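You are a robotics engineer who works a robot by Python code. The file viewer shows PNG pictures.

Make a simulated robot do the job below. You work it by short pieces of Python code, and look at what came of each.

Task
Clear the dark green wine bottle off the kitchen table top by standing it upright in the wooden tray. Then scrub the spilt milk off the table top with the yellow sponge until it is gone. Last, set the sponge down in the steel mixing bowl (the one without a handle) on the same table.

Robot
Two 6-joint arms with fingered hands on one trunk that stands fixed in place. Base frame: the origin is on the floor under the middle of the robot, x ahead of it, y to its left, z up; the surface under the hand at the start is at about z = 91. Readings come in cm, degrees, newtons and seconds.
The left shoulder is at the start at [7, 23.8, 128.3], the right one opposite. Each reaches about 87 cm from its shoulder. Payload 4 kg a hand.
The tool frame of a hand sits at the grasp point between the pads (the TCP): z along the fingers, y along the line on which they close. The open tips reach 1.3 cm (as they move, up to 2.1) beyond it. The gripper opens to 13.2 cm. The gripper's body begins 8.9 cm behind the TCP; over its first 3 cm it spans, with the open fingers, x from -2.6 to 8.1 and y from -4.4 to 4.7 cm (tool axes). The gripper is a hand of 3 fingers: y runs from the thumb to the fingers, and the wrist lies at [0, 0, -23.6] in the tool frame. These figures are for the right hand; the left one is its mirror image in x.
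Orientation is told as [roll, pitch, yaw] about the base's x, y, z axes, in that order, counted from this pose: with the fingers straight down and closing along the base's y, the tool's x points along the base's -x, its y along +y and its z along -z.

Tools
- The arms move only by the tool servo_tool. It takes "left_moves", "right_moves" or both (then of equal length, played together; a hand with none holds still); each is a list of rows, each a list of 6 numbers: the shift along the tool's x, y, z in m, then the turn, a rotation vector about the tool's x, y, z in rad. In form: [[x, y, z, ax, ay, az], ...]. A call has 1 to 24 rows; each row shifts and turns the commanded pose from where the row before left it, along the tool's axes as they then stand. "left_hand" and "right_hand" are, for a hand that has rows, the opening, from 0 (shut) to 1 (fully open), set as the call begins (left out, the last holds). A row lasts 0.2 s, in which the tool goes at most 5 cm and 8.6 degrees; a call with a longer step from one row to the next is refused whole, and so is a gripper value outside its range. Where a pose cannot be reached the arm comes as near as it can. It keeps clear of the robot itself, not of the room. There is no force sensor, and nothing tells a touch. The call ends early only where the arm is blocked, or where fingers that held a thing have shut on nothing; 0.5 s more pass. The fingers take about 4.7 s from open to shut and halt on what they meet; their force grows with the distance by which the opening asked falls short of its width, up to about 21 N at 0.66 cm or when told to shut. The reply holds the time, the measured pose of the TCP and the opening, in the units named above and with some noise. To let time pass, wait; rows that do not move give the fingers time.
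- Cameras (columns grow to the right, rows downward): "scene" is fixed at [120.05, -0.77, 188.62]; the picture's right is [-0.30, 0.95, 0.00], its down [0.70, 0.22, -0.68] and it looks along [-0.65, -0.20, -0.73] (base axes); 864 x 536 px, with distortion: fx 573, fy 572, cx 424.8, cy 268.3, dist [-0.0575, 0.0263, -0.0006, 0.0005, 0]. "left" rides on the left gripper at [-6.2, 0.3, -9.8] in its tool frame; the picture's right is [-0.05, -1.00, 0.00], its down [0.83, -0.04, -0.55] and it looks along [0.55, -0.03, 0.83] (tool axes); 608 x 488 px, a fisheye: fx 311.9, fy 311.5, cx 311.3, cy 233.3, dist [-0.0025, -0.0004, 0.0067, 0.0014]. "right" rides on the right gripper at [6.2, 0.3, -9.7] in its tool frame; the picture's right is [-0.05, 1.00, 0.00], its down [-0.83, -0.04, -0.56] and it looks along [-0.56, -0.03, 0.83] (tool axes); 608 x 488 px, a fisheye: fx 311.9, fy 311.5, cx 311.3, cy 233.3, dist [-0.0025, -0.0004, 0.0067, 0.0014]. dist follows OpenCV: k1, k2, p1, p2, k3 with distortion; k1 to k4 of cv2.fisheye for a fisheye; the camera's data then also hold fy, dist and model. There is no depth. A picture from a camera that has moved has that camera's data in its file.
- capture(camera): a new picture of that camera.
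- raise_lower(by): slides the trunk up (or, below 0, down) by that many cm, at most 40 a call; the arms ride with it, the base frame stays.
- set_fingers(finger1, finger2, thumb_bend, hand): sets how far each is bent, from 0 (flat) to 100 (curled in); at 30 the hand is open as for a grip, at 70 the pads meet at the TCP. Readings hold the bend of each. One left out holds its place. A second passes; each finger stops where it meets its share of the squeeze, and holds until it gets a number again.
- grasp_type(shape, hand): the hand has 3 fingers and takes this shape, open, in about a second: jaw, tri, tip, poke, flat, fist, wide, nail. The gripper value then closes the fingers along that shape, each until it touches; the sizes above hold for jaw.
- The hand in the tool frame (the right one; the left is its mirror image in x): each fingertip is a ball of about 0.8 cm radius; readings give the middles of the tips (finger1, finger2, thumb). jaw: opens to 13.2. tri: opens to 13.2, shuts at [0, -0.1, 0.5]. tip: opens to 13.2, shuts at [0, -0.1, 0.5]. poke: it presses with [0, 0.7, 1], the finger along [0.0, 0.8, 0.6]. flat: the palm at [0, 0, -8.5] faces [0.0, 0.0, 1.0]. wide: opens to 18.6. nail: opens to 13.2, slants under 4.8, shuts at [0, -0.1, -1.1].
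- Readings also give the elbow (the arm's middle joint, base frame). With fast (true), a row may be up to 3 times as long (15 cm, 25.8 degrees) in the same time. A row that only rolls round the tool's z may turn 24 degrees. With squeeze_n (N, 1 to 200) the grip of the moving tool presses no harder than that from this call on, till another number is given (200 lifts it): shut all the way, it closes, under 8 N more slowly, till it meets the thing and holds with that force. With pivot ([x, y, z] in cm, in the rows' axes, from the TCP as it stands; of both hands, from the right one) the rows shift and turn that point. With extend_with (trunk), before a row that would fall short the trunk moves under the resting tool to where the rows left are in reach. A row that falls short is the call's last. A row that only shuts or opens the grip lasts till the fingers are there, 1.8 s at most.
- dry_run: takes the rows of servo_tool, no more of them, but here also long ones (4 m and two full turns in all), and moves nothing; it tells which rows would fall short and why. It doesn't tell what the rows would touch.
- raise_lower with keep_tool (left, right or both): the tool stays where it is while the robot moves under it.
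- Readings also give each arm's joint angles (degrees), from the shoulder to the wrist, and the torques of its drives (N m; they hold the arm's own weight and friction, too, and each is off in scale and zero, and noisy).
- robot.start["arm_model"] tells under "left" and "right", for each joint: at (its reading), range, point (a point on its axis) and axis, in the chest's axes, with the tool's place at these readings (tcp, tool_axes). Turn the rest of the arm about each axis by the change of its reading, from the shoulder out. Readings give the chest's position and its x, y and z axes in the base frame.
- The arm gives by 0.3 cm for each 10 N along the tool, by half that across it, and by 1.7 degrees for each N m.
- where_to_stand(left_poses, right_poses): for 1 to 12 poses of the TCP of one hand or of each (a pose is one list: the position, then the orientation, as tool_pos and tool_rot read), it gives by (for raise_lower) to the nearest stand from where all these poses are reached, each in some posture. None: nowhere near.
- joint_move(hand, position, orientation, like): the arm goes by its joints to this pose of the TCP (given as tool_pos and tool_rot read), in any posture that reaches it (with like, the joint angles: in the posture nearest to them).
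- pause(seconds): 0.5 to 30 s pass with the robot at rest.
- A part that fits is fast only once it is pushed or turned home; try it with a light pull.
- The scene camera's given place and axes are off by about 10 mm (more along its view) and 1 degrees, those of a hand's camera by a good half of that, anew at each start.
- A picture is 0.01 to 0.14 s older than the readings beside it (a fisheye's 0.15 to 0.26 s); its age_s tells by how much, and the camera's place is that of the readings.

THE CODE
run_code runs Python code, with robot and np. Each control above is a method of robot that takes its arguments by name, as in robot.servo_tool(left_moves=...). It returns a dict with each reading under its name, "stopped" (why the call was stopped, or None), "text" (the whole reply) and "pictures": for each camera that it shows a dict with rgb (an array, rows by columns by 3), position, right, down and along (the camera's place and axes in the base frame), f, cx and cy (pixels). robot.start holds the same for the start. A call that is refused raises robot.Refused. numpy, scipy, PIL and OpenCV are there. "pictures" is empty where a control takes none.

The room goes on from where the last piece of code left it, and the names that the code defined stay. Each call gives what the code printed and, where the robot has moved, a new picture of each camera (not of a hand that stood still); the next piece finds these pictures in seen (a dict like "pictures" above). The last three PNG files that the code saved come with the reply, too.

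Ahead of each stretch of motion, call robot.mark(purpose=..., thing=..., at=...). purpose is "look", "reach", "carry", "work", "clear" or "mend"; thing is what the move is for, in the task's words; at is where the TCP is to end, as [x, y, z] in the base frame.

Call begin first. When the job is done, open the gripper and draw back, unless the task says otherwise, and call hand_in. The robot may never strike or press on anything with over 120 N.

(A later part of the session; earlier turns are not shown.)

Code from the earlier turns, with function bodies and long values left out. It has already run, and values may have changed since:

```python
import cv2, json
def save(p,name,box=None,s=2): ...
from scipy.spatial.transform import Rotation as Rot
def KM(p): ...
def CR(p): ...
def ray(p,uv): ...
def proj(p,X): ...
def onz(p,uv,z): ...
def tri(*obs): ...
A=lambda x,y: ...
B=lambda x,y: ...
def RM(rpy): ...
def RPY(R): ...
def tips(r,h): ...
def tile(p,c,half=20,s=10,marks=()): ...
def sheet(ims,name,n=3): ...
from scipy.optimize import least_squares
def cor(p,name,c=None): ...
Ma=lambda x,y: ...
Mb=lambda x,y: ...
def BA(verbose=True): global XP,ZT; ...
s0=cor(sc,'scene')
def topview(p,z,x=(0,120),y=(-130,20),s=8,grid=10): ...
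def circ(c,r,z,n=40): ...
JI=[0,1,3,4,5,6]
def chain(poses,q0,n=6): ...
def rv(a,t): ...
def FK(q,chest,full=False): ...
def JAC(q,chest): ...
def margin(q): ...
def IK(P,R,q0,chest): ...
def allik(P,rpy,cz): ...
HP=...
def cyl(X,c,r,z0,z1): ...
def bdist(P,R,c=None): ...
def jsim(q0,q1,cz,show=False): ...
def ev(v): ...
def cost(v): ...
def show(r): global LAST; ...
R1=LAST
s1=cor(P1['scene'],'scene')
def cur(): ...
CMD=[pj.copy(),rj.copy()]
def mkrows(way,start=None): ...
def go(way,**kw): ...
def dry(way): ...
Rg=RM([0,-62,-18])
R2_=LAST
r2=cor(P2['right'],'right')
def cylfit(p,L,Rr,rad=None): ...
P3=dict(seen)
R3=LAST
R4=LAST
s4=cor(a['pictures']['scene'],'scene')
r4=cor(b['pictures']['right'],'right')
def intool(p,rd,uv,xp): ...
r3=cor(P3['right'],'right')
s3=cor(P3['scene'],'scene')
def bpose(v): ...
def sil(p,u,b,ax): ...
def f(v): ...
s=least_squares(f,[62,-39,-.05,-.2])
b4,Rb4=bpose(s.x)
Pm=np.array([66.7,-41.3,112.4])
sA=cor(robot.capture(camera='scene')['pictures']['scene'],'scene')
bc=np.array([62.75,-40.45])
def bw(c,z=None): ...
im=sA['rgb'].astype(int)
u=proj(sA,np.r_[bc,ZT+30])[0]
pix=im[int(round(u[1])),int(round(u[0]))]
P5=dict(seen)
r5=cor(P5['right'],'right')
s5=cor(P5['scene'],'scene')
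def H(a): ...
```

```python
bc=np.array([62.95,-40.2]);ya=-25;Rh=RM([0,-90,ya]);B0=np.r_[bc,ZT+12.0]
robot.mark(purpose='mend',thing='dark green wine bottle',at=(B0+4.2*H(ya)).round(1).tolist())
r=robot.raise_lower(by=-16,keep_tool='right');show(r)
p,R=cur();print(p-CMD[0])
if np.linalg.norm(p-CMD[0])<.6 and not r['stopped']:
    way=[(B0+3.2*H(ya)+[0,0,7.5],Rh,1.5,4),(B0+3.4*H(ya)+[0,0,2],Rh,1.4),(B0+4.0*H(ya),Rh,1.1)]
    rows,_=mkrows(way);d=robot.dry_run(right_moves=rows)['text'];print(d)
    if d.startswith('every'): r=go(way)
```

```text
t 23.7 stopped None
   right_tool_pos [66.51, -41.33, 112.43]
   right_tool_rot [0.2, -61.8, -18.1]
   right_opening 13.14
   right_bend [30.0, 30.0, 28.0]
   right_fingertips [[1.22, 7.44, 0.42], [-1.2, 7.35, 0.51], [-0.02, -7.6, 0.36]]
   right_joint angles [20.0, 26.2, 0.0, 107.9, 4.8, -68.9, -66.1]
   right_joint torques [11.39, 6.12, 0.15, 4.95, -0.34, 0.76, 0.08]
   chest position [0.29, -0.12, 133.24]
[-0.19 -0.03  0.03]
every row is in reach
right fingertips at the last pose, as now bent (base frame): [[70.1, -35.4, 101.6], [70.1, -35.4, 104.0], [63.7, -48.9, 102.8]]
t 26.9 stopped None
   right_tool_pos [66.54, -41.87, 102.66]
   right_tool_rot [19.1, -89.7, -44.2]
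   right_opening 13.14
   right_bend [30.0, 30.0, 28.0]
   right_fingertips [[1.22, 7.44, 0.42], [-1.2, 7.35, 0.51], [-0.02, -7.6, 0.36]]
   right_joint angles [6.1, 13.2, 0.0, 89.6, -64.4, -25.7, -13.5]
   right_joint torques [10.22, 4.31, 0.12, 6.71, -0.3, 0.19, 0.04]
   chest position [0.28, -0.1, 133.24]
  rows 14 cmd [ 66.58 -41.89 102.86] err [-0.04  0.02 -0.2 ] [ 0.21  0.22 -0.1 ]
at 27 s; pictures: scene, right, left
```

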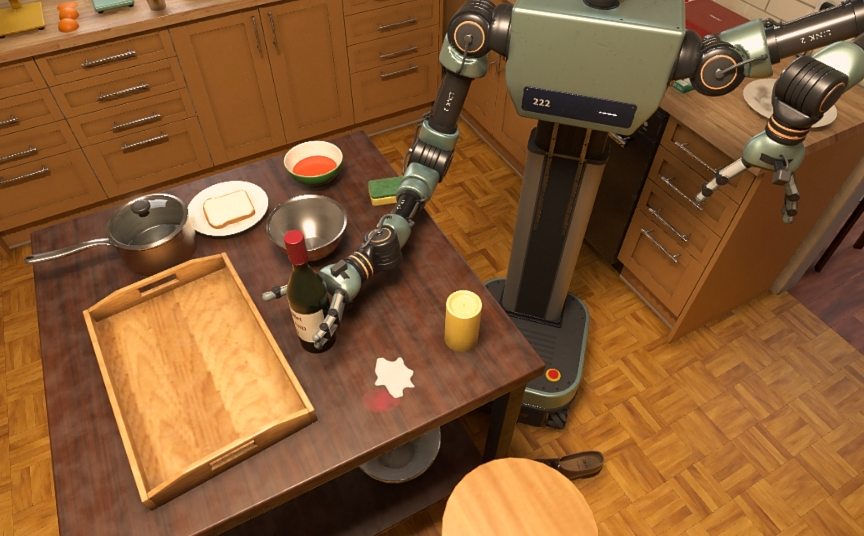

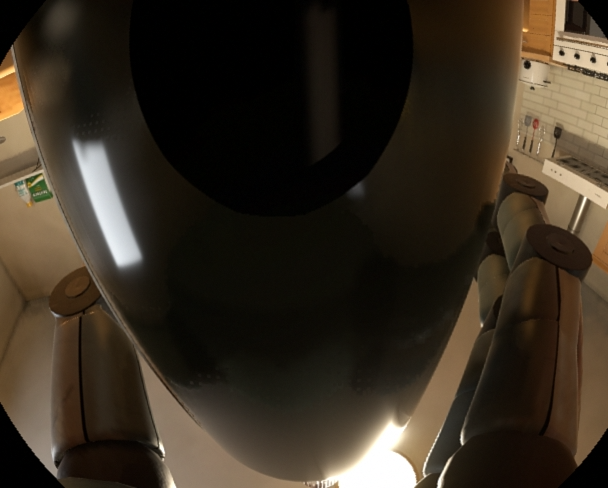

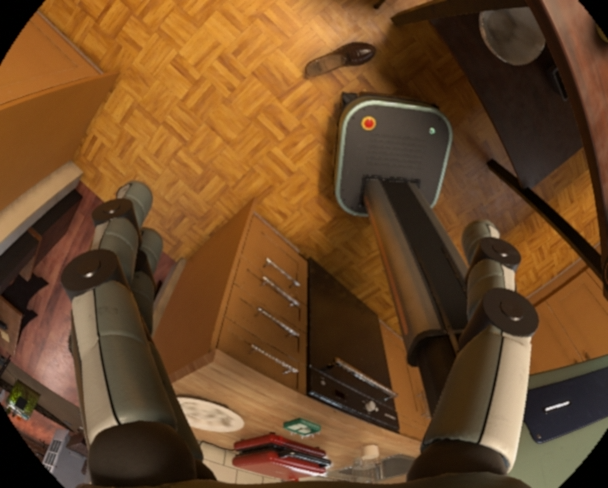

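```python
P6=dict(seen);R6=LAST;r6=cor(P6['right'],'right')
c,f=cylfit(r6,[(26,110),(57,200)],[(520,60),(512,130)],3.7);p,R=cur();off=R.T@(np.r_[c,p[2]]-p);print(c,f,off)
if abs(off[1])<.45:
    show(robot.servo_tool(right_moves=[[0]*6]*2,right_hand=0))
    tile(robot.capture(camera='scene')['pictures']['scene'],(322,285),75,6).save('a.png')
```

```text
[ 62.91 -40.19] [ 0. -0.  0. -0.] [ 0.02 -0.02 -4.  ]
t 32.1 stopped None
   right_tool_pos [66.66, -41.97, 102.71]
   right_tool_rot [21.4, -89.7, -46.4]
   right_opening 3.36
   right_bend [66.0, 66.0, 58.0]
   right_fingertips [[1.21, 1.67, 0.39], [-1.19, 1.61, 0.37], [-0.03, -2.67, 0.18]]
   right_joint angles [6.2, 13.4, 0.0, 89.6, -63.9, -25.6, -13.8]
   right_joint torques [9.09, 4.29, 0.13, 6.37, -0.43, 0.05, 0.08]
   chest position [0.32, -0.12, 133.24]
at 32 s; pictures: scene, right, a.png
```

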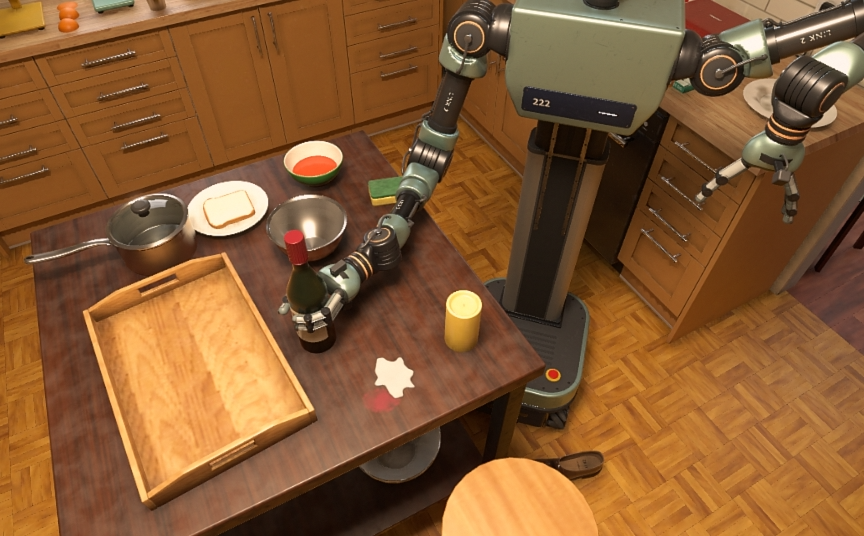

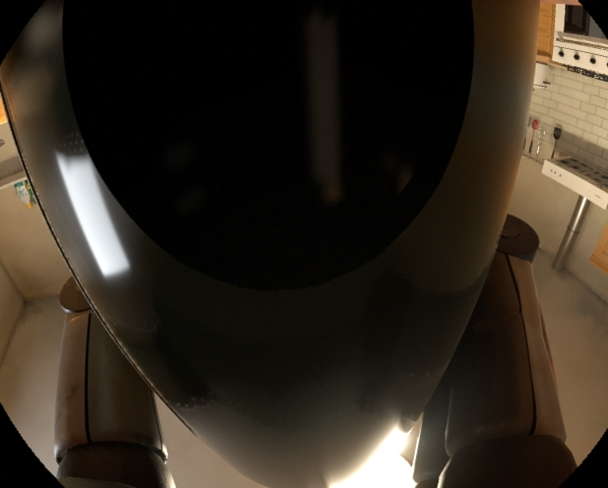

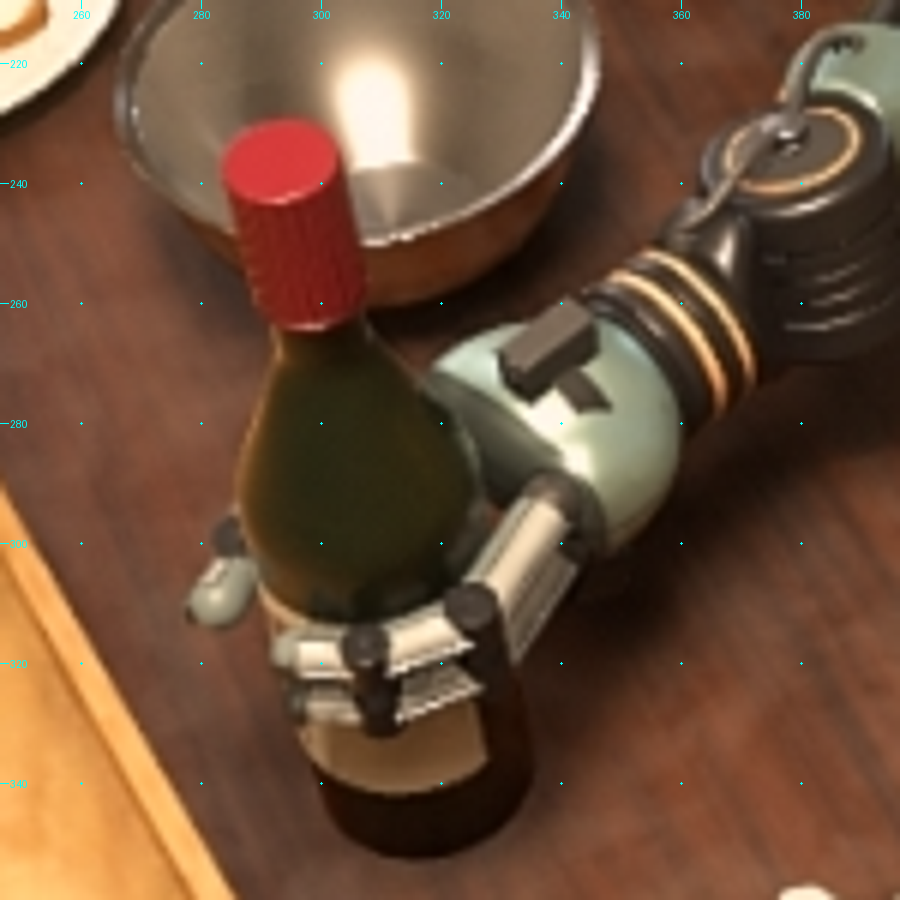

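```python
def capuv(p,guess,half=22):
    x0,y0=int(guess[0])-half,int(guess[1])-half;im=p['rgb'][y0:y0+2*half,x0:x0+2*half].astype(int)
    m=((im[...,0]>180)&(im[...,1]<95)&(im[...,2]<95)&(im[...,0]-im[...,1]>120)).astype(np.uint8)
    n,l,st,ce=cv2.connectedComponentsWithStats(m);i=1+st[1:,4].argmax();return ce[i]+[x0,y0],st[i,4]
def scn(): return cor(robot.capture(camera='scene')['pictures']['scene'],'scene')
def hnd(): return cor(robot.capture(camera='right')['pictures']['right'],'right')
s7=scn();R7=LAST;u7,_=capuv(s7,(293,236));cap7=onz(s7,u7,ZT+30.03);p7,Rr7=cur();capT=Rr7.T@(cap7-p7);print(u7,cap7,capT)
Pg=CMD[0].copy()
robot.mark(purpose='carry',thing='dark green wine bottle',at=[76.5,-58.5,104.0])
r=go([(Pg+[0,0,2],Rh,.5)])
def chk():
    s=scn();p,R=cur();e=proj(s,p+R@capT)[0];u,a=capuv(s,e);print('cap expected',e,'seen',u,a);return s,np.linalg.norm(e-u)
s8,e=chk();tile(s8,(322,285),75,6).save('a.png')
```

```text
[293.27 236.66] [ 62.94 -40.29 120.89] [-18.16  -0.01  -4.17]
t 33.6 stopped None
   right_tool_pos [66.64, -41.99, 104.85]
   right_tool_rot [-95.9, -89.6, 70.9]
   right_opening 3.3
   right_bend [66.0, 67.0, 58.0]
   right_fingertips [[1.21, 1.67, 0.39], [-1.21, 1.34, 0.22], [-0.07, -2.55, 0.2]]
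   right_joint angles [6.1, 14.2, 0.0, 93.2, -57.8, -27.4, -20.3]
   right_joint torques [16.48, 7.05, 0.13, 12.17, -1.4, 0.96, 0.15]
   chest position [0.47, -0.09, 133.2]
  rows 4 cmd [ 66.58 -41.89 104.86] err [ 0.06 -0.1  -0.01] [-0.38  0.13 -0.  ]
cap expected [292.16 227.53] seen [296.5  223.07] 163
at 34 s; pictures: scene, right, a.png
```

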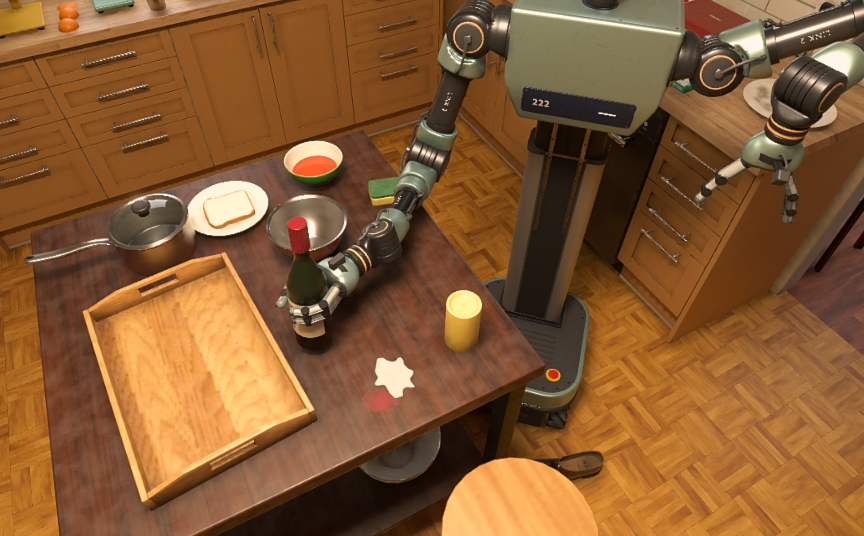

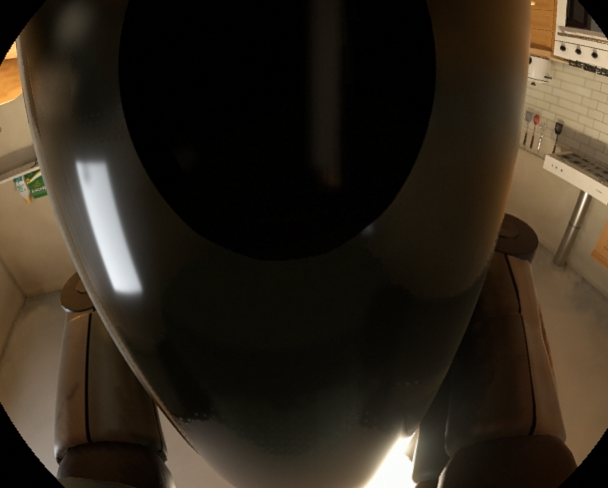

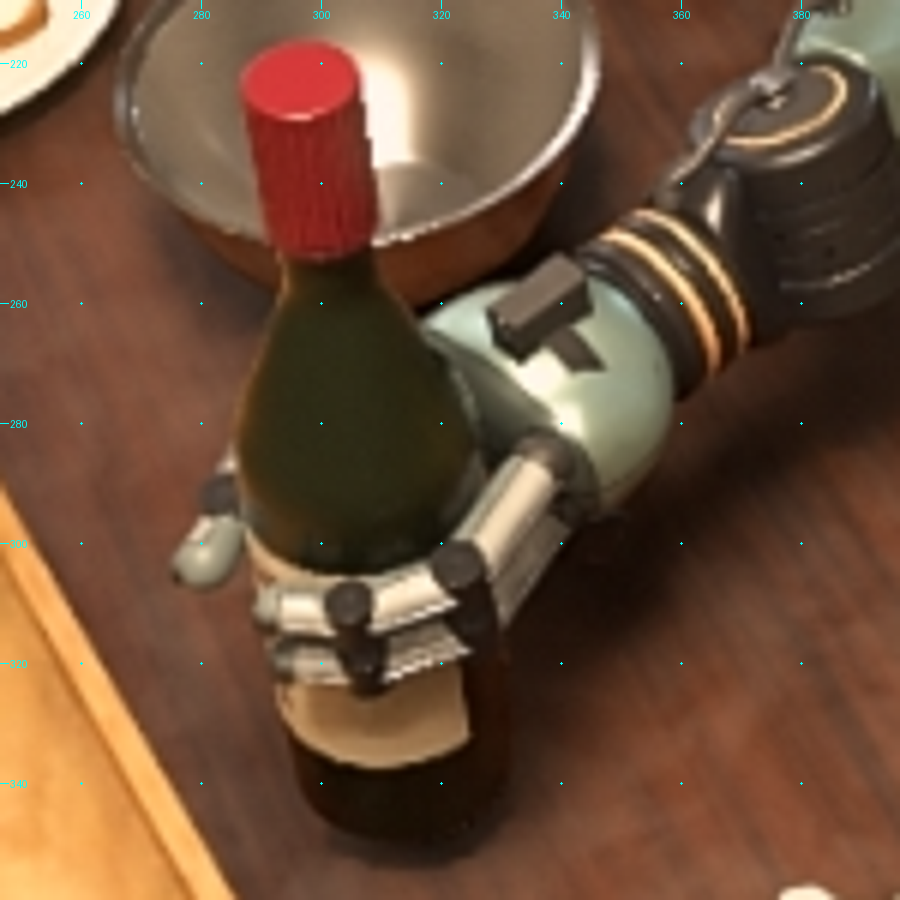

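```python
R8=LAST;r8=hnd()
def fitb(s,h,capu,sL,hL,bot=None):
    def bp(v): return v[:3],Rot.from_rotvec([v[3],v[4],0]).as_matrix()
    def f(v):
        b,Rb=bp(v);ax=Rb[:,2]
        r=list((proj(s,b+30.03*ax)[0]-capu)*.2)
        r+=[sil(s,u,b,ax)-3.7 for u in sL]+[2*(sil(h,u,b,ax)-3.7) for u in hL]
        if bot is not None: r.append((proj(s,b+circ((0,0),3.7,0.65,90)@Rb.T)[:,1].max()-bot)*.2)
        return r
    p,R=cur();o=least_squares(f,np.r_[p+R@[12,0,-4.2],0,0]);b,Rb=bp(o.x);print('res',o.fun,'\nbase',b,'axis',Rb[:,2].round(3).tolist(),'tilt',np.degrees(np.linalg.norm(o.x[3:])),'in tool',R.T@(b-p));return b,Rb[:,2]
u8,_=capuv(s8,(296,223))
b8,ax8=fitb(s8,r8,u8,[(286.5,290),(293,330),(332,330)],[(22,60),(34,140),(54,220),(531,40),(524,120),(506,200)],350.3)
Wb=np.vstack([b8+circ((0,0),3.7,h,80)@Rot.align_vectors([ax8],[[0,0,1]])[0].as_matrix().T for h in (.65,4,6,8,10,12,14)])
sheet([tile(s8,(322,285),75,6,proj(s8,Wb[::2])),tile(r8,(304,244),304,2,proj(r8,Wb))],'a.png')
```

```text
res [ 0.07 -0.02  0.03  0.3  -0.19 -0.03  0.02  0.11  0.1   0.12  0.06  0.02] 
base [ 63.65 -40.33  92.58] axis [-0.08, 0.006, 0.997] tilt 4.597086209056279 in tool [12.26  0.32 -3.42]
at 34 s; pictures: none, as the robot has not moved
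```

View /workdir/runs/start0/a.png

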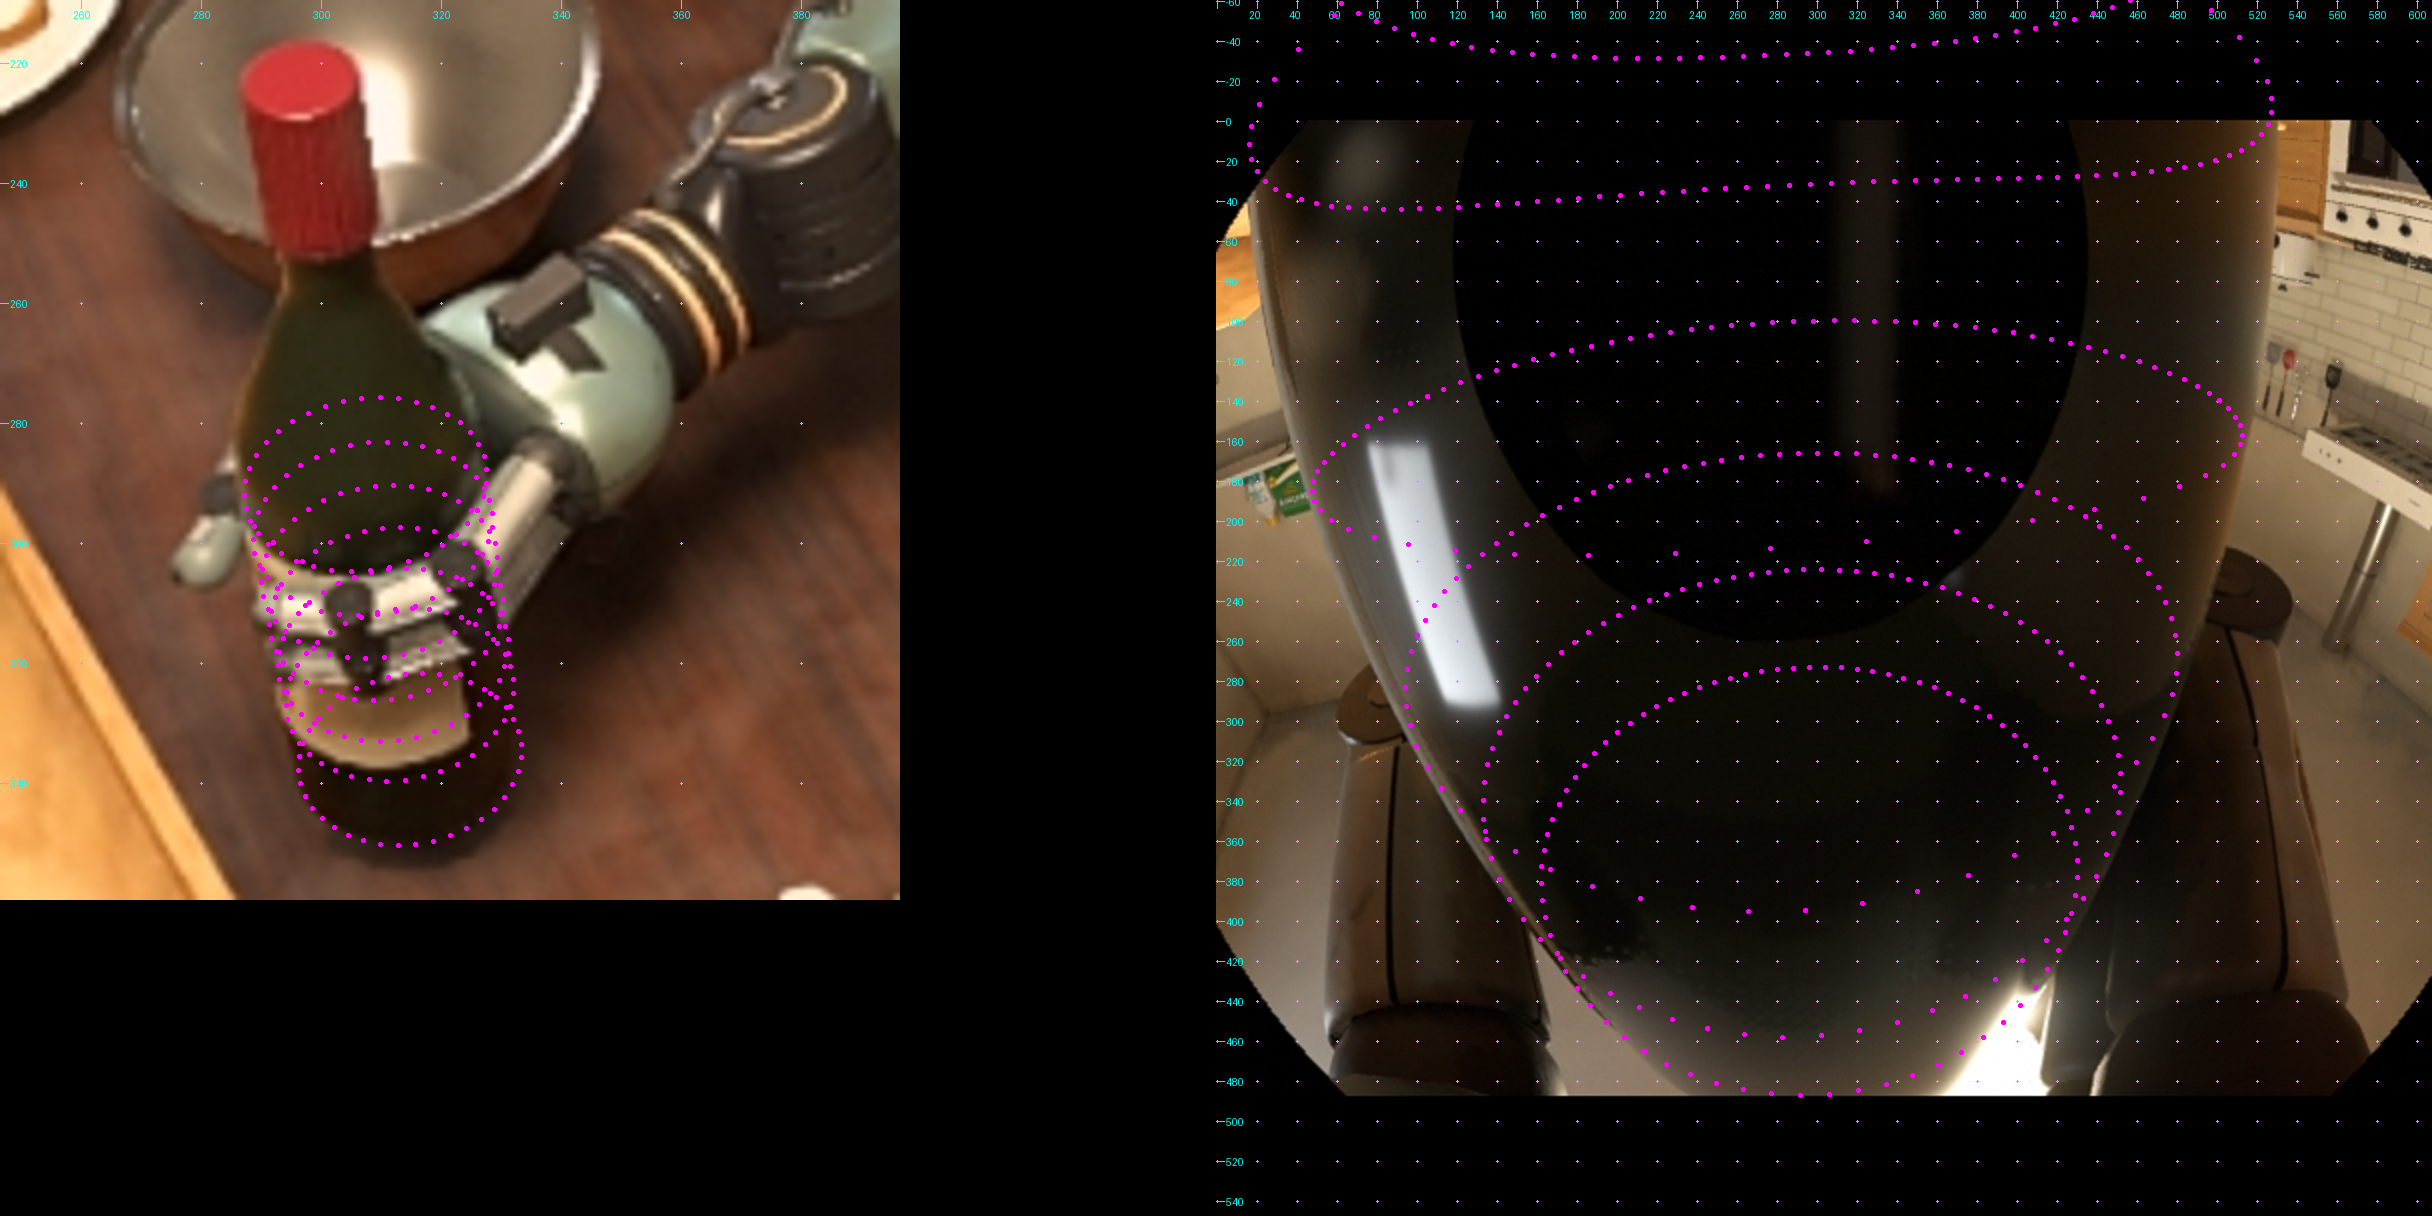

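```python
p,R=cur();capT=R.T@(onz(s8,u8,(b8+30.03*ax8)[2])-p);bT=R.T@(b8-p);axT=R.T@ax8
Rc=Rot.from_rotvec(.9*Rot.align_vectors([[0,0,1]],[ax8])[0].as_rotvec()).as_matrix()@CMD[1]
def Rz(a): return Rot.from_euler('z',a,degrees=True).as_matrix()
def bpos(b,a): R=Rz(a)@Rc;return np.array(b)-R@bT,R
r=go([(*bpos([63.3,-40.6,ZT+7],0),1.1)])
s9,e=chk()
if e<2:
    way=[(*bpos([64.1,-41.9,ZT+7.3],-1),.8),(*bpos([72.2,-54.7,ZT+7],-9),1.6),(*bpos([73,-56,ZT+6],-10),1.0),(*bpos([73,-56,ZT+2.8],-10),1.1)]
    rows,_=mkrows(way);d=robot.dry_run(right_moves=rows)['text'];print(d)
    if d.startswith('every'): r=go(way);s9,e=chk()
tile(s9,proj(s9,cur()[0])[0]+[10,-20],90,5).save('b.png')
```

```text
t 35.6 stopped None
   right_tool_pos [67.07, -42.45, 109.68]
   right_tool_rot [-23.0, -85.8, -2.1]
   right_opening 3.29
   right_bend [67.0, 67.0, 58.0]
   right_fingertips [[1.18, 1.52, 0.16], [-1.14, 1.49, 0.34], [-0.07, -2.55, 0.2]]
   right_joint angles [9.0, 17.5, 0.0, 101.4, -34.7, -36.8, -42.7]
   right_joint torques [16.27, 6.79, 0.17, 11.75, -1.38, 1.91, 0.02]
   chest position [0.48, -0.1, 133.21]
  rows 5 cmd [ 67.14 -42.41 109.87] err [-0.07 -0.04 -0.19] [-0.18  0.07 -0.09]
cap expected [282.91 205.66] seen [282.72 204.92] 196
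every row is in reach
right fingertips at the last pose, as now bent (base frame): [[77.4, -57.3, 104.4], [77.7, -57.4, 106.8], [75.2, -60.6, 105.7]]
t 39.9 stopped None
   right_tool_pos [76.45, -58.45, 105.59]
   right_tool_rot [-21.9, -85.6, -13.0]
   right_opening 3.29
   right_bend [67.0, 67.0, 58.0]
   right_fingertips [[1.18, 1.52, 0.16], [-1.14, 1.49, 0.34], [-0.07, -2.55, 0.2]]
   right_joint angles [34.9, 23.0, 0.0, 52.2, -62.3, -21.3, -9.7]
   right_joint torques [23.0, 10.82, 0.21, 12.17, -1.11, 0.31, 0.02]
   chest position [0.51, -0.27, 133.27]
  rows 17 cmd [ 76.47 -58.45 105.67] err [-0.02 -0.   -0.08] [-0.04  0.28  0.1 ]
cap expected [172.  246.2] seen [172.14 245.77] 206
at 40 s; pictures: scene, right, b.png
```

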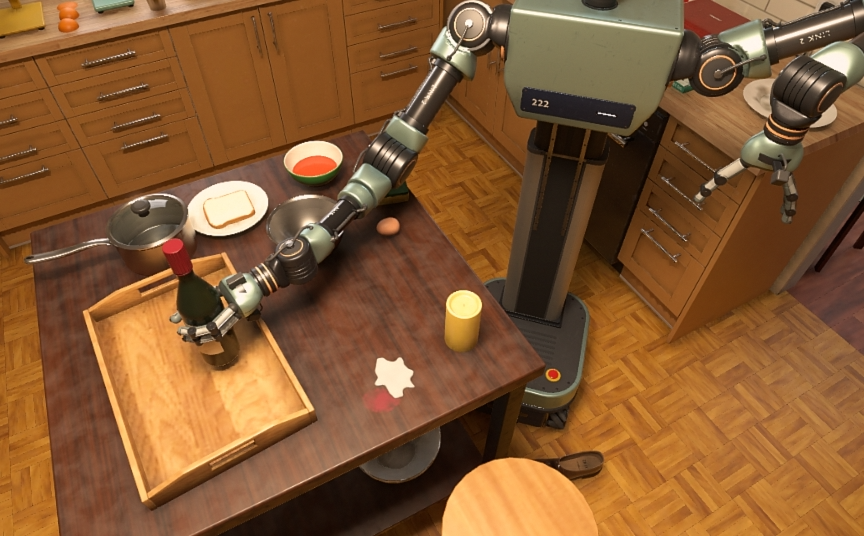

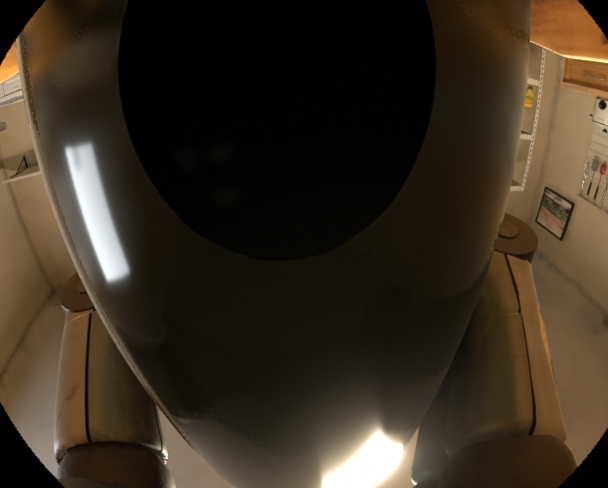

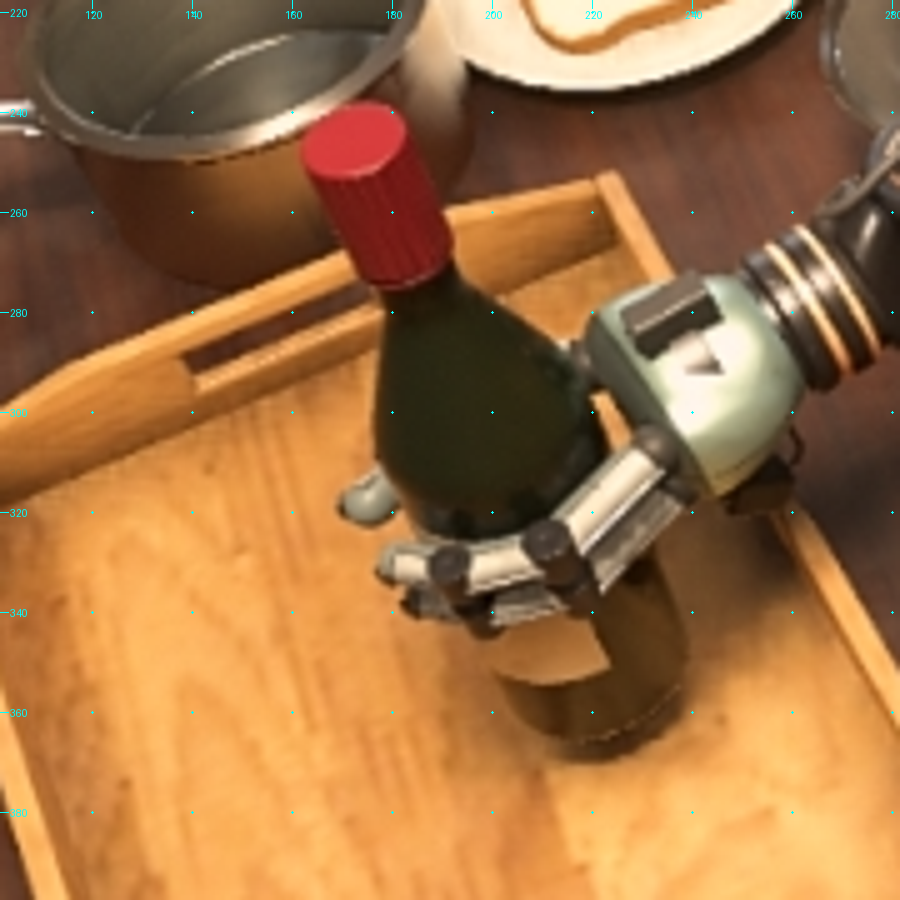

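```python
r=go([(CMD[0]-[0,0,1.7],CMD[1],.45)])
for i in range(3):
    if r['right_joint torques'][0]<17.5: break
    r=go([(CMD[0]-[0,0,.3],CMD[1],.45)])
s9,e=chk();tile(s9,(210,305),80,6,proj(s9,bw((73,-56),ZT+1))).save('b.png')
```

```text
t 41.0 stopped None
   right_tool_pos [76.35, -58.37, 103.86]
   right_tool_rot [-21.8, -85.6, -13.1]
   right_opening 3.29
   right_bend [67.0, 67.0, 58.0]
   right_fingertips [[1.18, 1.52, 0.16], [-1.14, 1.49, 0.34], [-0.07, -2.55, 0.2]]
   right_joint angles [35.4, 22.4, 0.0, 48.5, -71.1, -20.3, -1.0]
   right_joint torques [23.39, 10.09, 0.13, 12.16, -1.2, -0.1, 0.09]
   chest position [0.51, -0.27, 133.27]
  rows 4 cmd [ 76.47 -58.45 103.97] err [-0.12  0.08 -0.11] [-0.03  0.28  0.1 ]
t 41.7 stopped None
   right_tool_pos [76.43, -58.45, 103.66]
   right_tool_rot [-21.9, -85.6, -13.0]
   right_opening 3.29
   right_bend [67.0, 67.0, 58.0]
   right_fingertips [[1.18, 1.52, 0.16], [-1.14, 1.49, 0.34], [-0.07, -2.55, 0.2]]
   right_joint angles [35.6, 22.2, 0.0, 47.6, -72.9, -20.1, 0.7]
   right_joint torques [23.17, 10.13, 0.15, 11.39, -1.19, -0.15, 0.1]
   chest position [0.53, -0.27, 133.27]
  rows 1 cmd [ 76.47 -58.45 103.67] err [-0.04 -0.   -0.01] [-0.04  0.28  0.1 ]
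t 42.3 stopped None
   right_tool_pos [76.37, -58.52, 103.56]
   right_tool_rot [-21.3, -85.6, -13.7]
   right_opening 3.29
   right_bend [67.0, 67.0, 58.0]
   right_fingertips [[1.18, 1.52, 0.16], [-1.14, 1.49, 0.34], [-0.07, -2.55, 0.2]]
   right_joint angles [35.9, 22.2, 0.0, 46.9, -74.0, -19.9, 1.9]
   right_joint torques [20.89, 8.41, 0.18, 9.79, -0.81, -0.06, -0.02]
   chest position [0.46, -0.07, 133.18]
  rows 1 cmd [ 76.47 -58.45 103.37] err [-0.1  -0.07  0.19] [0.01 0.27 0.  ]
t 42.8 stopped None
   right_tool_pos [76.43, -58.47, 103.54]
   right_tool_rot [-19.8, -85.4, -15.1]
   right_opening 3.29
   right_bend [67.0, 67.0, 58.0]
   right_fingertips [[1.18, 1.52, 0.16], [-1.14, 1.49, 0.34], [0.0, -2.61, 0.21]]
   right_joint angles [36.7, 22.1, 0.0, 45.5, -75.2, -19.6, 3.0]
   right_joint torques [14.59, 4.85, 0.18, 5.45, -0.23, 0.35, -0.05]
   chest position [0.16, -0.0, 133.23]
  rows 1 cmd [ 76.47 -58.45 103.07] err [-0.04 -0.02  0.47] [0.17 0.43 0.1 ]
cap expected [175.55 254.99] seen [175.43 254.48] 207
at 43 s; pictures: scene, right, b.png
```

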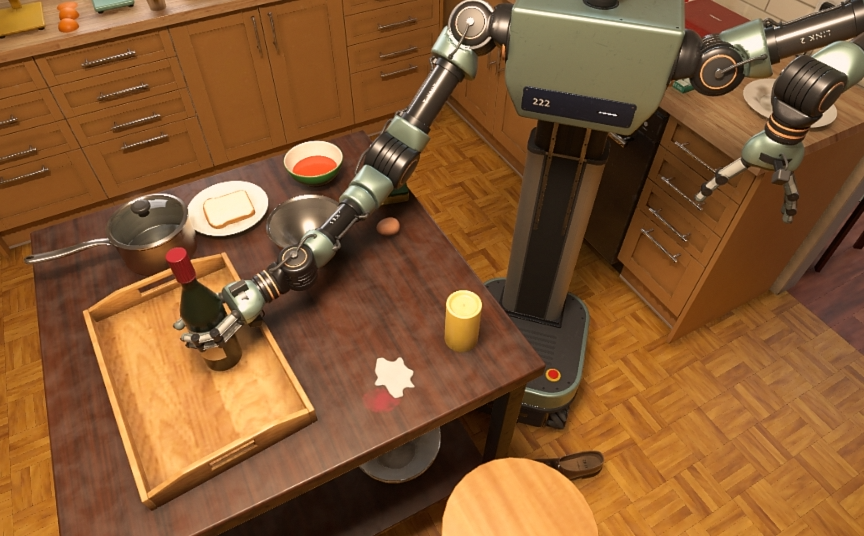

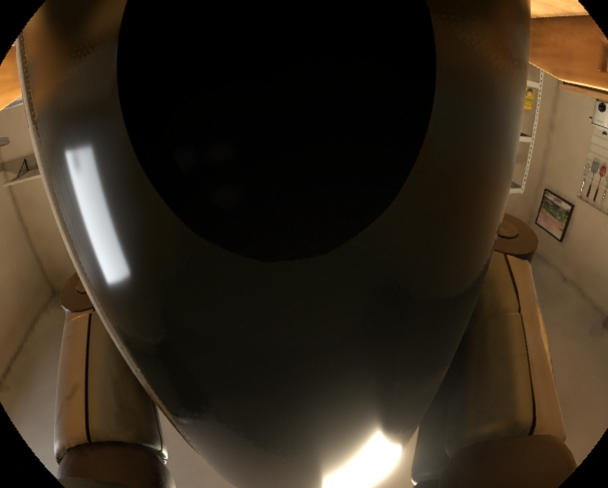

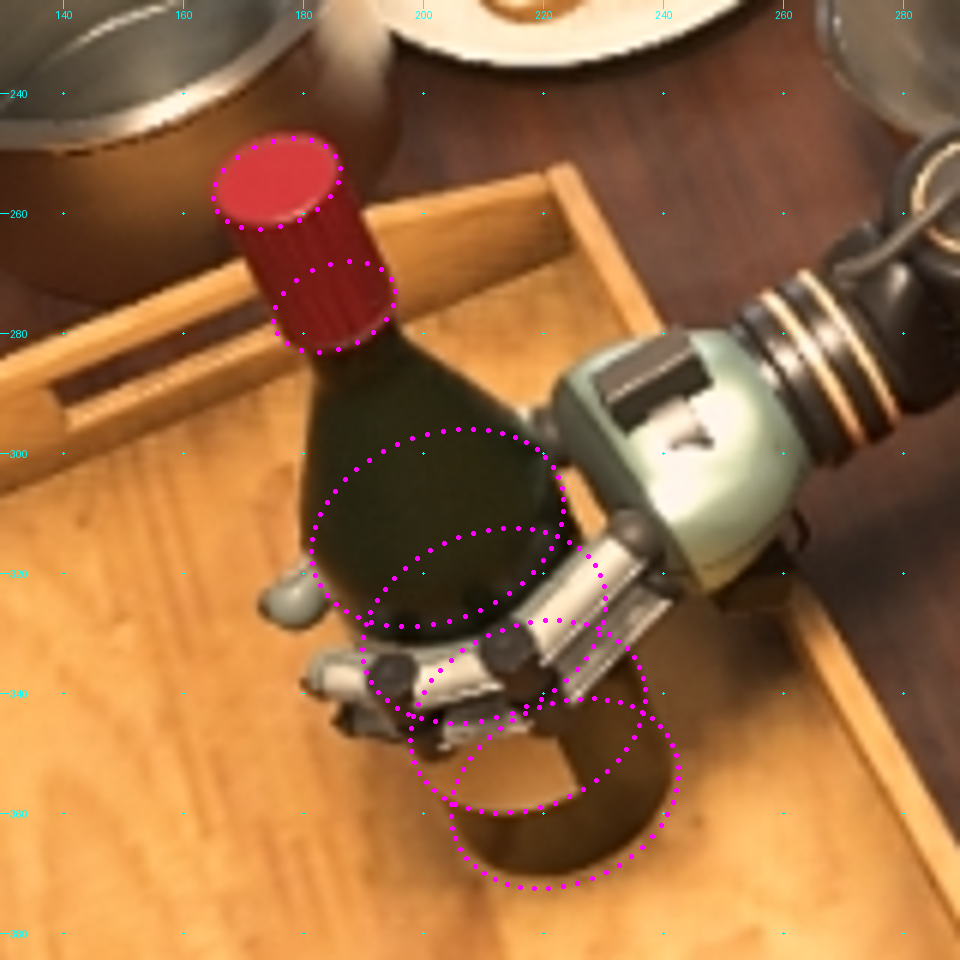

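```python
Pp=CMD[0].copy();Rp=CMD[1].copy();h_=H(-35)
Pr=Pp-13*h_+[0,0,6.5]
robot.mark(purpose='clear',thing='dark green wine bottle',at=Pr.round(1).tolist())
r=go([(Pp+[0,0,.4],Rp,.25)],right_hand=1)
sA=scn();print(capuv(sA,(175,254)))
way=[(Pp-1.5*h_+[0,0,1.5],Rp,1),(Pp-9*h_+[0,0,5.5],Rp,2.2),(Pr,[0,-76,-35],2,4)]
rows,_=mkrows(way);d=robot.dry_run(right_moves=rows)['text'];print(d)
if d.startswith('every') and r['right_opening']>12.5: r=go(way)
sA=scn();print(capuv(sA,(175,254)))
```

```text
t 44.4 stopped None
   right_tool_pos [76.31, -58.47, 103.4]
   right_tool_rot [-21.0, -86.0, -14.0]
   right_opening 13.1
   right_bend [30.0, 29.0, 31.0]
   right_fingertips [[1.19, 7.48, 0.44], [-1.19, 7.43, 0.58], [-0.04, -7.38, 0.45]]
   right_joint angles [36.5, 22.0, 0.0, 45.2, -78.1, -19.6, 6.0]
   right_joint torques [15.28, 7.51, 0.1, 6.42, -0.31, -0.16, 0.07]
   chest position [0.21, 0.02, 133.21]
  rows 2 cmd [ 76.47 -58.45 103.47] err [-0.16 -0.02 -0.07] [-0.07 -0.12  0.  ]
(array([175.01, 254.38]), np.int32(200))
every row is in reach
right fingertips at the last pose, as now bent (base frame): [[70.2, -45.0, 108.2], [70.8, -45.4, 110.5], [62.0, -57.3, 109.4]]
t 47.3 stopped None
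   right_tool_pos [65.73, -51.03, 109.54]
   right_tool_rot [0.0, -76.0, -35.0]
   right_opening 13.13
   right_bend [30.0, 29.0, 30.0]
   right_fingertips [[1.19, 7.48, 0.44], [-1.19, 7.43, 0.58], [-0.01, -7.61, 0.42]]
   right_joint angles [13.3, 27.8, 0.0, 98.9, -22.1, -52.2, -41.4]
   right_joint torques [11.34, 7.31, 0.15, 5.41, -0.61, 0.57, 0.04]
   chest position [0.14, 0.03, 133.21]
  rows 9 cmd [ 65.82 -50.99 109.57] err [-0.09 -0.04 -0.03] [-0.  0.  0.]
(array([175.06, 254.34]), np.int32(202))
at 47 s; pictures: scene, right
```

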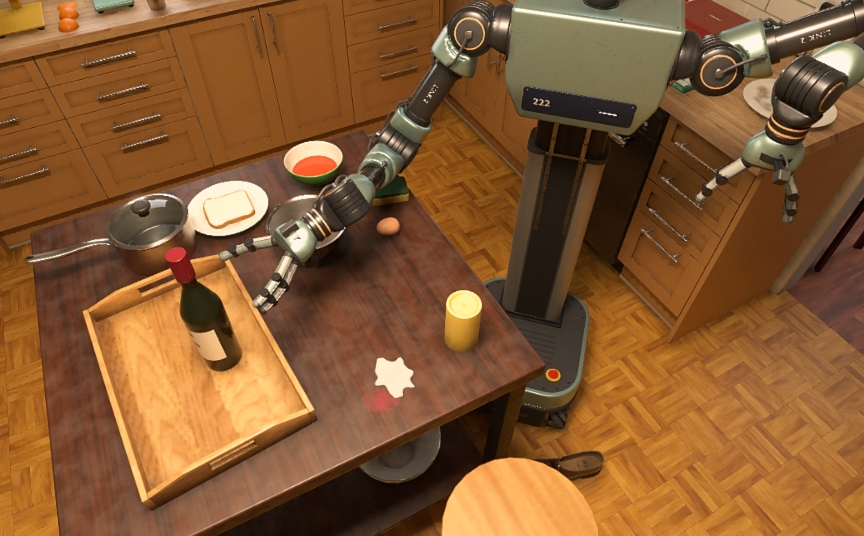

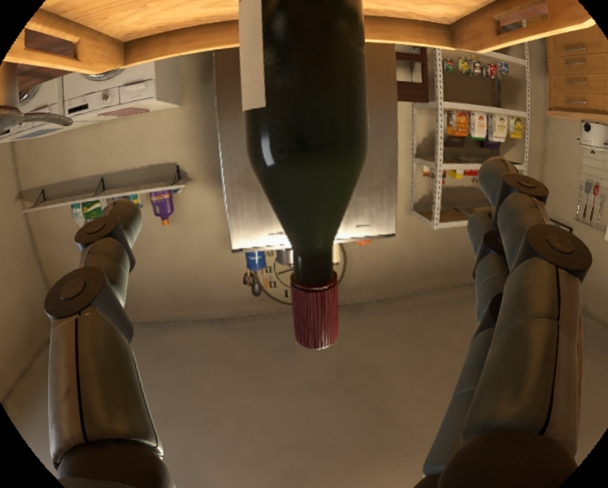

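```python
print('soup',onz(s0,A(940,175),97.5),onz(s0,A(1029,170),97.5))
OB={'bowl':((39.5,-52),9.5,99.3),'egg':((29.5,-36.7),2.9,95.8),'soup':((14.5,-62.5),7.8,98),'candle':((53.75,-12.5),3.5,102.5),'bottle':((73,-56),3.8,122)}
def chain2(poses,q0,cz,pts=HP):
    q=np.array(q0,float);ch=np.array([.3,-.1,cz-.2])
    for P,R in poses:
        q2,e,m=IK(P,R,q,ch);dq=np.abs(q2-q).max();q=q2;X=P+pts@R.T
        c={k:cyl(X,o[0],o[1],90,o[2]) for k,o in OB.items()};k=min(c,key=c.get)
        print(P.round(1),q.round(0)[JI],'e%.1f m%.0f dq%.0f'%(e,m,dq),k,round(c[k],1),'elb z %.0f'%FK(q,ch,True)[2][2][2])
SC=np.array([16.27,-41.3]);ys=-60.4
wayS=[([63.5,-50,109.5],[0,-72,-36],1.5,3),([42,-41,107],[0,-32,-48],3.3,6),([23,-35.5,101.5],[0,-2,-59],3,5.5),([19,-36.5,98.5],[0,0,ys],1.4)]
rows,ps=mkrows(wayS+[([*SC,93.05],[0,0,ys],1.2)]);print(len(mkrows(wayS)[0]))
chain2(ps,LAST['right_joint angles'],149.3)
```

```text
soup [ 15.5  -61.66  97.5 ] [ 12.67 -54.62  97.5 ]
21
[ 64.7 -50.5 109.5] [  9.  19.  79. -45. -35. -22.] e0.0 m42 dq22 bottle 7.5 elb z 120
[ 63.5 -50.  109.5] [  7.  19.  83. -40. -38. -25.] e0.0 m42 dq4 bowl 7.7 elb z 120
[ 60.8 -48.9 109.2] [  3.  20.  90. -32. -45. -31.] e0.0 m43 dq8 bowl 7.1 elb z 119
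[ 58.1 -47.8 108.9] [ -0.  20.  97. -26. -53. -34.] e0.0 m43 dq7 bowl 7.2 elb z 119
[ 55.4 -46.6 108.6] [ -3.  21. 103. -21. -60. -36.] e0.0 m41 dq7 bowl 6.1 elb z 119
[ 52.8 -45.5 108.2] [ -5.  22. 108. -17. -67. -36.] e0.0 m36 dq7 bowl 5.8 elb z 119
[ 50.1 -44.4 107.9] [ -8.  23. 113. -13. -73. -36.] e0.0 m31 dq7 bowl 5.6 elb z 120
[ 47.4 -43.2 107.6] [-10.  24. 117.  -9. -80. -35.] e0.0 m27 dq6 bowl 5.4 elb z 120
[ 44.7 -42.1 107.3] [-12.  26. 120.  -5. -85. -33.] e0.0 m24 dq6 bowl 5.2 elb z 120
[ 42. -41. 107.] [-14.  27. 123.  -1. -90. -31.] e0.0 m21 dq5 bowl 5.1 elb z 121
[ 39.3 -40.2 106.2] [-17.  30. 126.   5. -92. -26.] e0.0 m18 dq5 bowl 4.7 elb z 122
[ 36.6 -39.4 105.4] [-21.  34. 128.  10. -93. -21.] e0.0 m16 dq6 bowl 5.8 elb z 123
[ 33.9 -38.6 104.6] [-25.  39. 130.  16. -92. -15.] e0.0 m14 dq6 bowl 5.5 elb z 125
[ 31.1 -37.9 103.9] [-29.  44. 131.  22. -90.  -9.] e0.0 m13 dq6 bowl 6.8 elb z 127
[ 28.4 -37.1 103.1] [-34.  49. 132.  28. -86.  -3.] e0.0 m12 dq6 egg 7.4 elb z 130
[ 25.7 -36.3 102.3] [-39.  55. 133.  34. -81.   3.] e0.0 m11 dq6 egg 6.1 elb z 133
[ 23.  -35.5 101.5] [-45.  61. 133.  38. -74.   8.] e0.0 m11 dq7 egg 4.6 elb z 136
[ 22.  -35.8 100.8] [-48.  63. 133.  38. -71.  10.] e0.0 m11 dq3 egg 3.7 elb z 137
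[ 21. -36. 100.] [-51.  64. 132.  37. -67.  11.] e0.0 m12 dq3 egg 2.9 elb z 138
[ 20.  -36.2  99.2] [-53.  65. 131.  37. -64.  12.] e0.0 m13 dq3 egg 2.2 elb z 139
[ 19.  -36.5  98.5] [-55.  66. 130.  36. -62.  12.] e0.0 m11 dq3 egg 1.4 elb z 139
[ 18.6 -37.2  97.7] [-56.  66. 129.  36. -60.  12.] e0.0 m10 dq2 egg 0.6 elb z 139
[ 18.2 -37.9  96.9] [-57.  65. 127.  36. -58.  10.] e0.0 m9 dq2 egg -0.2 elb z 139
[ 17.8 -38.6  96.2] [-57.  65. 125.  36. -57.   9.] e0.0 m9 dq2 egg 0.1 elb z 139
[ 17.4 -39.2  95.4] [-57.  64. 123.  36. -55.   7.] e0.0 m9 dq2 egg 0.6 elb z 139
[ 17.  -39.9  94.6] [-58.  63. 122.  36. -54.   6.] e0.0 m8 dq2 egg 1.2 elb z 139
[ 16.7 -40.6  93.8] [-58.  62. 120.  37. -53.   4.] e0.0 m8 dq2 egg 1.8 elb z 139
[ 16.3 -41.3  93. ] [-58.  61. 118.  37. -51.   2.] e0.0 m8 dq2 egg 2.5 elb z 138
at 47 s; pictures: none, as the robot has not moved
```

```python
HP2=HP.copy();HP2[:,1]=np.clip(HP2[:,1],-6.7,6.7)
wayS=[([63.5,-50,109.5],[0,-72,-36],1.5,3),([42,-41,107],[0,-32,-48],3.3,6),([21.5,-35.5,101.3],[0,-2,-59],3,5.5),([17.8,-37.5,98],[0,0,ys],1.4)]
rows,ps=mkrows(wayS+[([16.4,-40.2,95.4],[0,0,ys],1.3),([*SC,93.05],[0,0,ys],1.2)]);print(len(mkrows(wayS)[0]))
chain2(ps[12:],[-25,39,0,130,16,-92,-15],149.3,HP2)
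robot.mark(purpose='reach',thing='yellow sponge',at=[16.3,-41.3,93.0])
r=robot.raise_lower(by=16,keep_tool='right');show(r);print(r['trunk travel left (down, up)'],cur()[0]-CMD[0])
rows,_=mkrows([(w[0],w[1],50,90) for w in wayS]+[([16.4,-40.2,95.4],[0,0,ys],1.3),([*SC,93.05],[0,0,ys],1.2)]);d=robot.dry_run(right_moves=rows)['text'];print(d)
if d.startswith('every') and not r['stopped']: r=go(wayS,right_hand=.75)
```

```text
22
[ 34.3 -38.9 104.9] [-25.  38. 130.  14. -92. -16.] e0.0 m14 dq2 bowl 5.4 elb z 125
[ 31.8 -38.2 104.2] [-29.  42. 132.  20. -90. -10.] e0.0 m12 dq6 bowl 5.9 elb z 127
[ 29.2 -37.6 103.4] [-34.  48. 133.  25. -87.  -4.] e0.0 m11 dq6 egg 6.7 elb z 129
[ 26.6 -36.9 102.7] [-39.  53. 134.  30. -82.   2.] e0.0 m10 dq6 egg 6.0 elb z 132
[ 24.1 -36.2 102. ] [-44.  59. 134.  34. -76.   7.] e0.0 m10 dq6 egg 5.2 elb z 135
[ 21.5 -35.5 101.3] [-50.  66. 135.  37. -69.  13.] e0.0 m9 dq7 egg 4.3 elb z 138
[ 20.6 -36.  100.5] [-53.  68. 133.  37. -65.  15.] e0.0 m11 dq4 egg 3.4 elb z 140
[ 19.6 -36.5  99.6] [-56.  71. 132.  36. -61.  17.] e0.0 m10 dq4 egg 2.6 elb z 141
[ 18.7 -37.   98.8] [-59.  72. 131.  36. -58.  18.] e0.0 m7 dq4 egg 1.9 elb z 141
[ 17.8 -37.5  98. ] [-61.  73. 129.  35. -54.  19.] e0.0 m5 dq3 egg 1.8 elb z 142
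[ 17.4 -38.2  97.4] [-62.  73. 128.  35. -53.  18.] e0.0 m4 dq2 egg 2.0 elb z 142
[ 17.1 -38.8  96.7] [-62.  73. 126.  35. -51.  17.] e0.0 m4 dq2 egg 2.4 elb z 142
[ 16.8 -39.5  96.1] [-63.  72. 125.  35. -50.  16.] e0.0 m3 dq2 egg 3.0 elb z 142
[ 16.4 -40.2  95.4] [-63.  71. 123.  35. -49.  14.] e0.0 m3 dq2 egg 3.5 elb z 142
[ 16.4 -40.6  94.6] [-61.  67. 121.  36. -50.   9.] e0.0 m5 dq5 egg 3.7 elb z 140
[ 16.3 -40.9  93.8] [-59.  64. 120.  37. -51.   5.] e0.0 m7 dq4 egg 4.0 elb z 139
[ 16.3 -41.3  93. ] [-58.  61. 118.  37. -51.   2.] e0.0 m8 dq3 egg 4.2 elb z 138
t 50.1 stopped None
   right_tool_pos [65.73, -50.99, 109.5]
   right_tool_rot [0.0, -76.1, -35.0]
   right_opening 13.13
   right_bend [30.0, 29.0, 30.0]
   right_fingertips [[1.19, 7.48, 0.44], [-1.19, 7.43, 0.58], [-0.01, -7.61, 0.42]]
   right_joint angles [10.9, 18.9, 0.0, 74.6, -50.5, -31.3, -16.1]
   right_joint torques [10.64, 6.28, 0.17, 6.4, -0.33, 0.15, 0.02]
   chest position [0.24, 0.07, 149.13]
[-93.9, 0.1] [-0.09  0.   -0.07]
every row is in reach
right fingertips at the last pose, as now bent (base frame): [[22.1, -36.6, 92.5], [23.3, -38.6, 92.4], [9.6, -45.0, 92.6]]
t 55.1 stopped None
   right_tool_pos [17.64, -37.54, 98.05]
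   right_tool_rot [0.0, 0.0, -60.4]
   right_opening 9.77
   right_bend [40.0, 40.0, 41.0]
   right_fingertips [[1.17, 5.79, 0.38], [-1.23, 5.75, 0.6], [-0.02, -5.84, 0.36]]
   right_joint angles [-61.2, 73.5, 0.0, 129.5, 34.9, -53.9, 19.4]
   right_joint torques [1.28, 6.21, 0.15, 3.48, 0.1, -0.12, 0.04]
   chest position [0.16, -0.12, 149.36]
  rows 22 cmd [ 17.8 -37.5  98. ] err [-0.16 -0.04  0.05] [-0. -0. -0.]
at 55 s; pictures: scene, right, left
```

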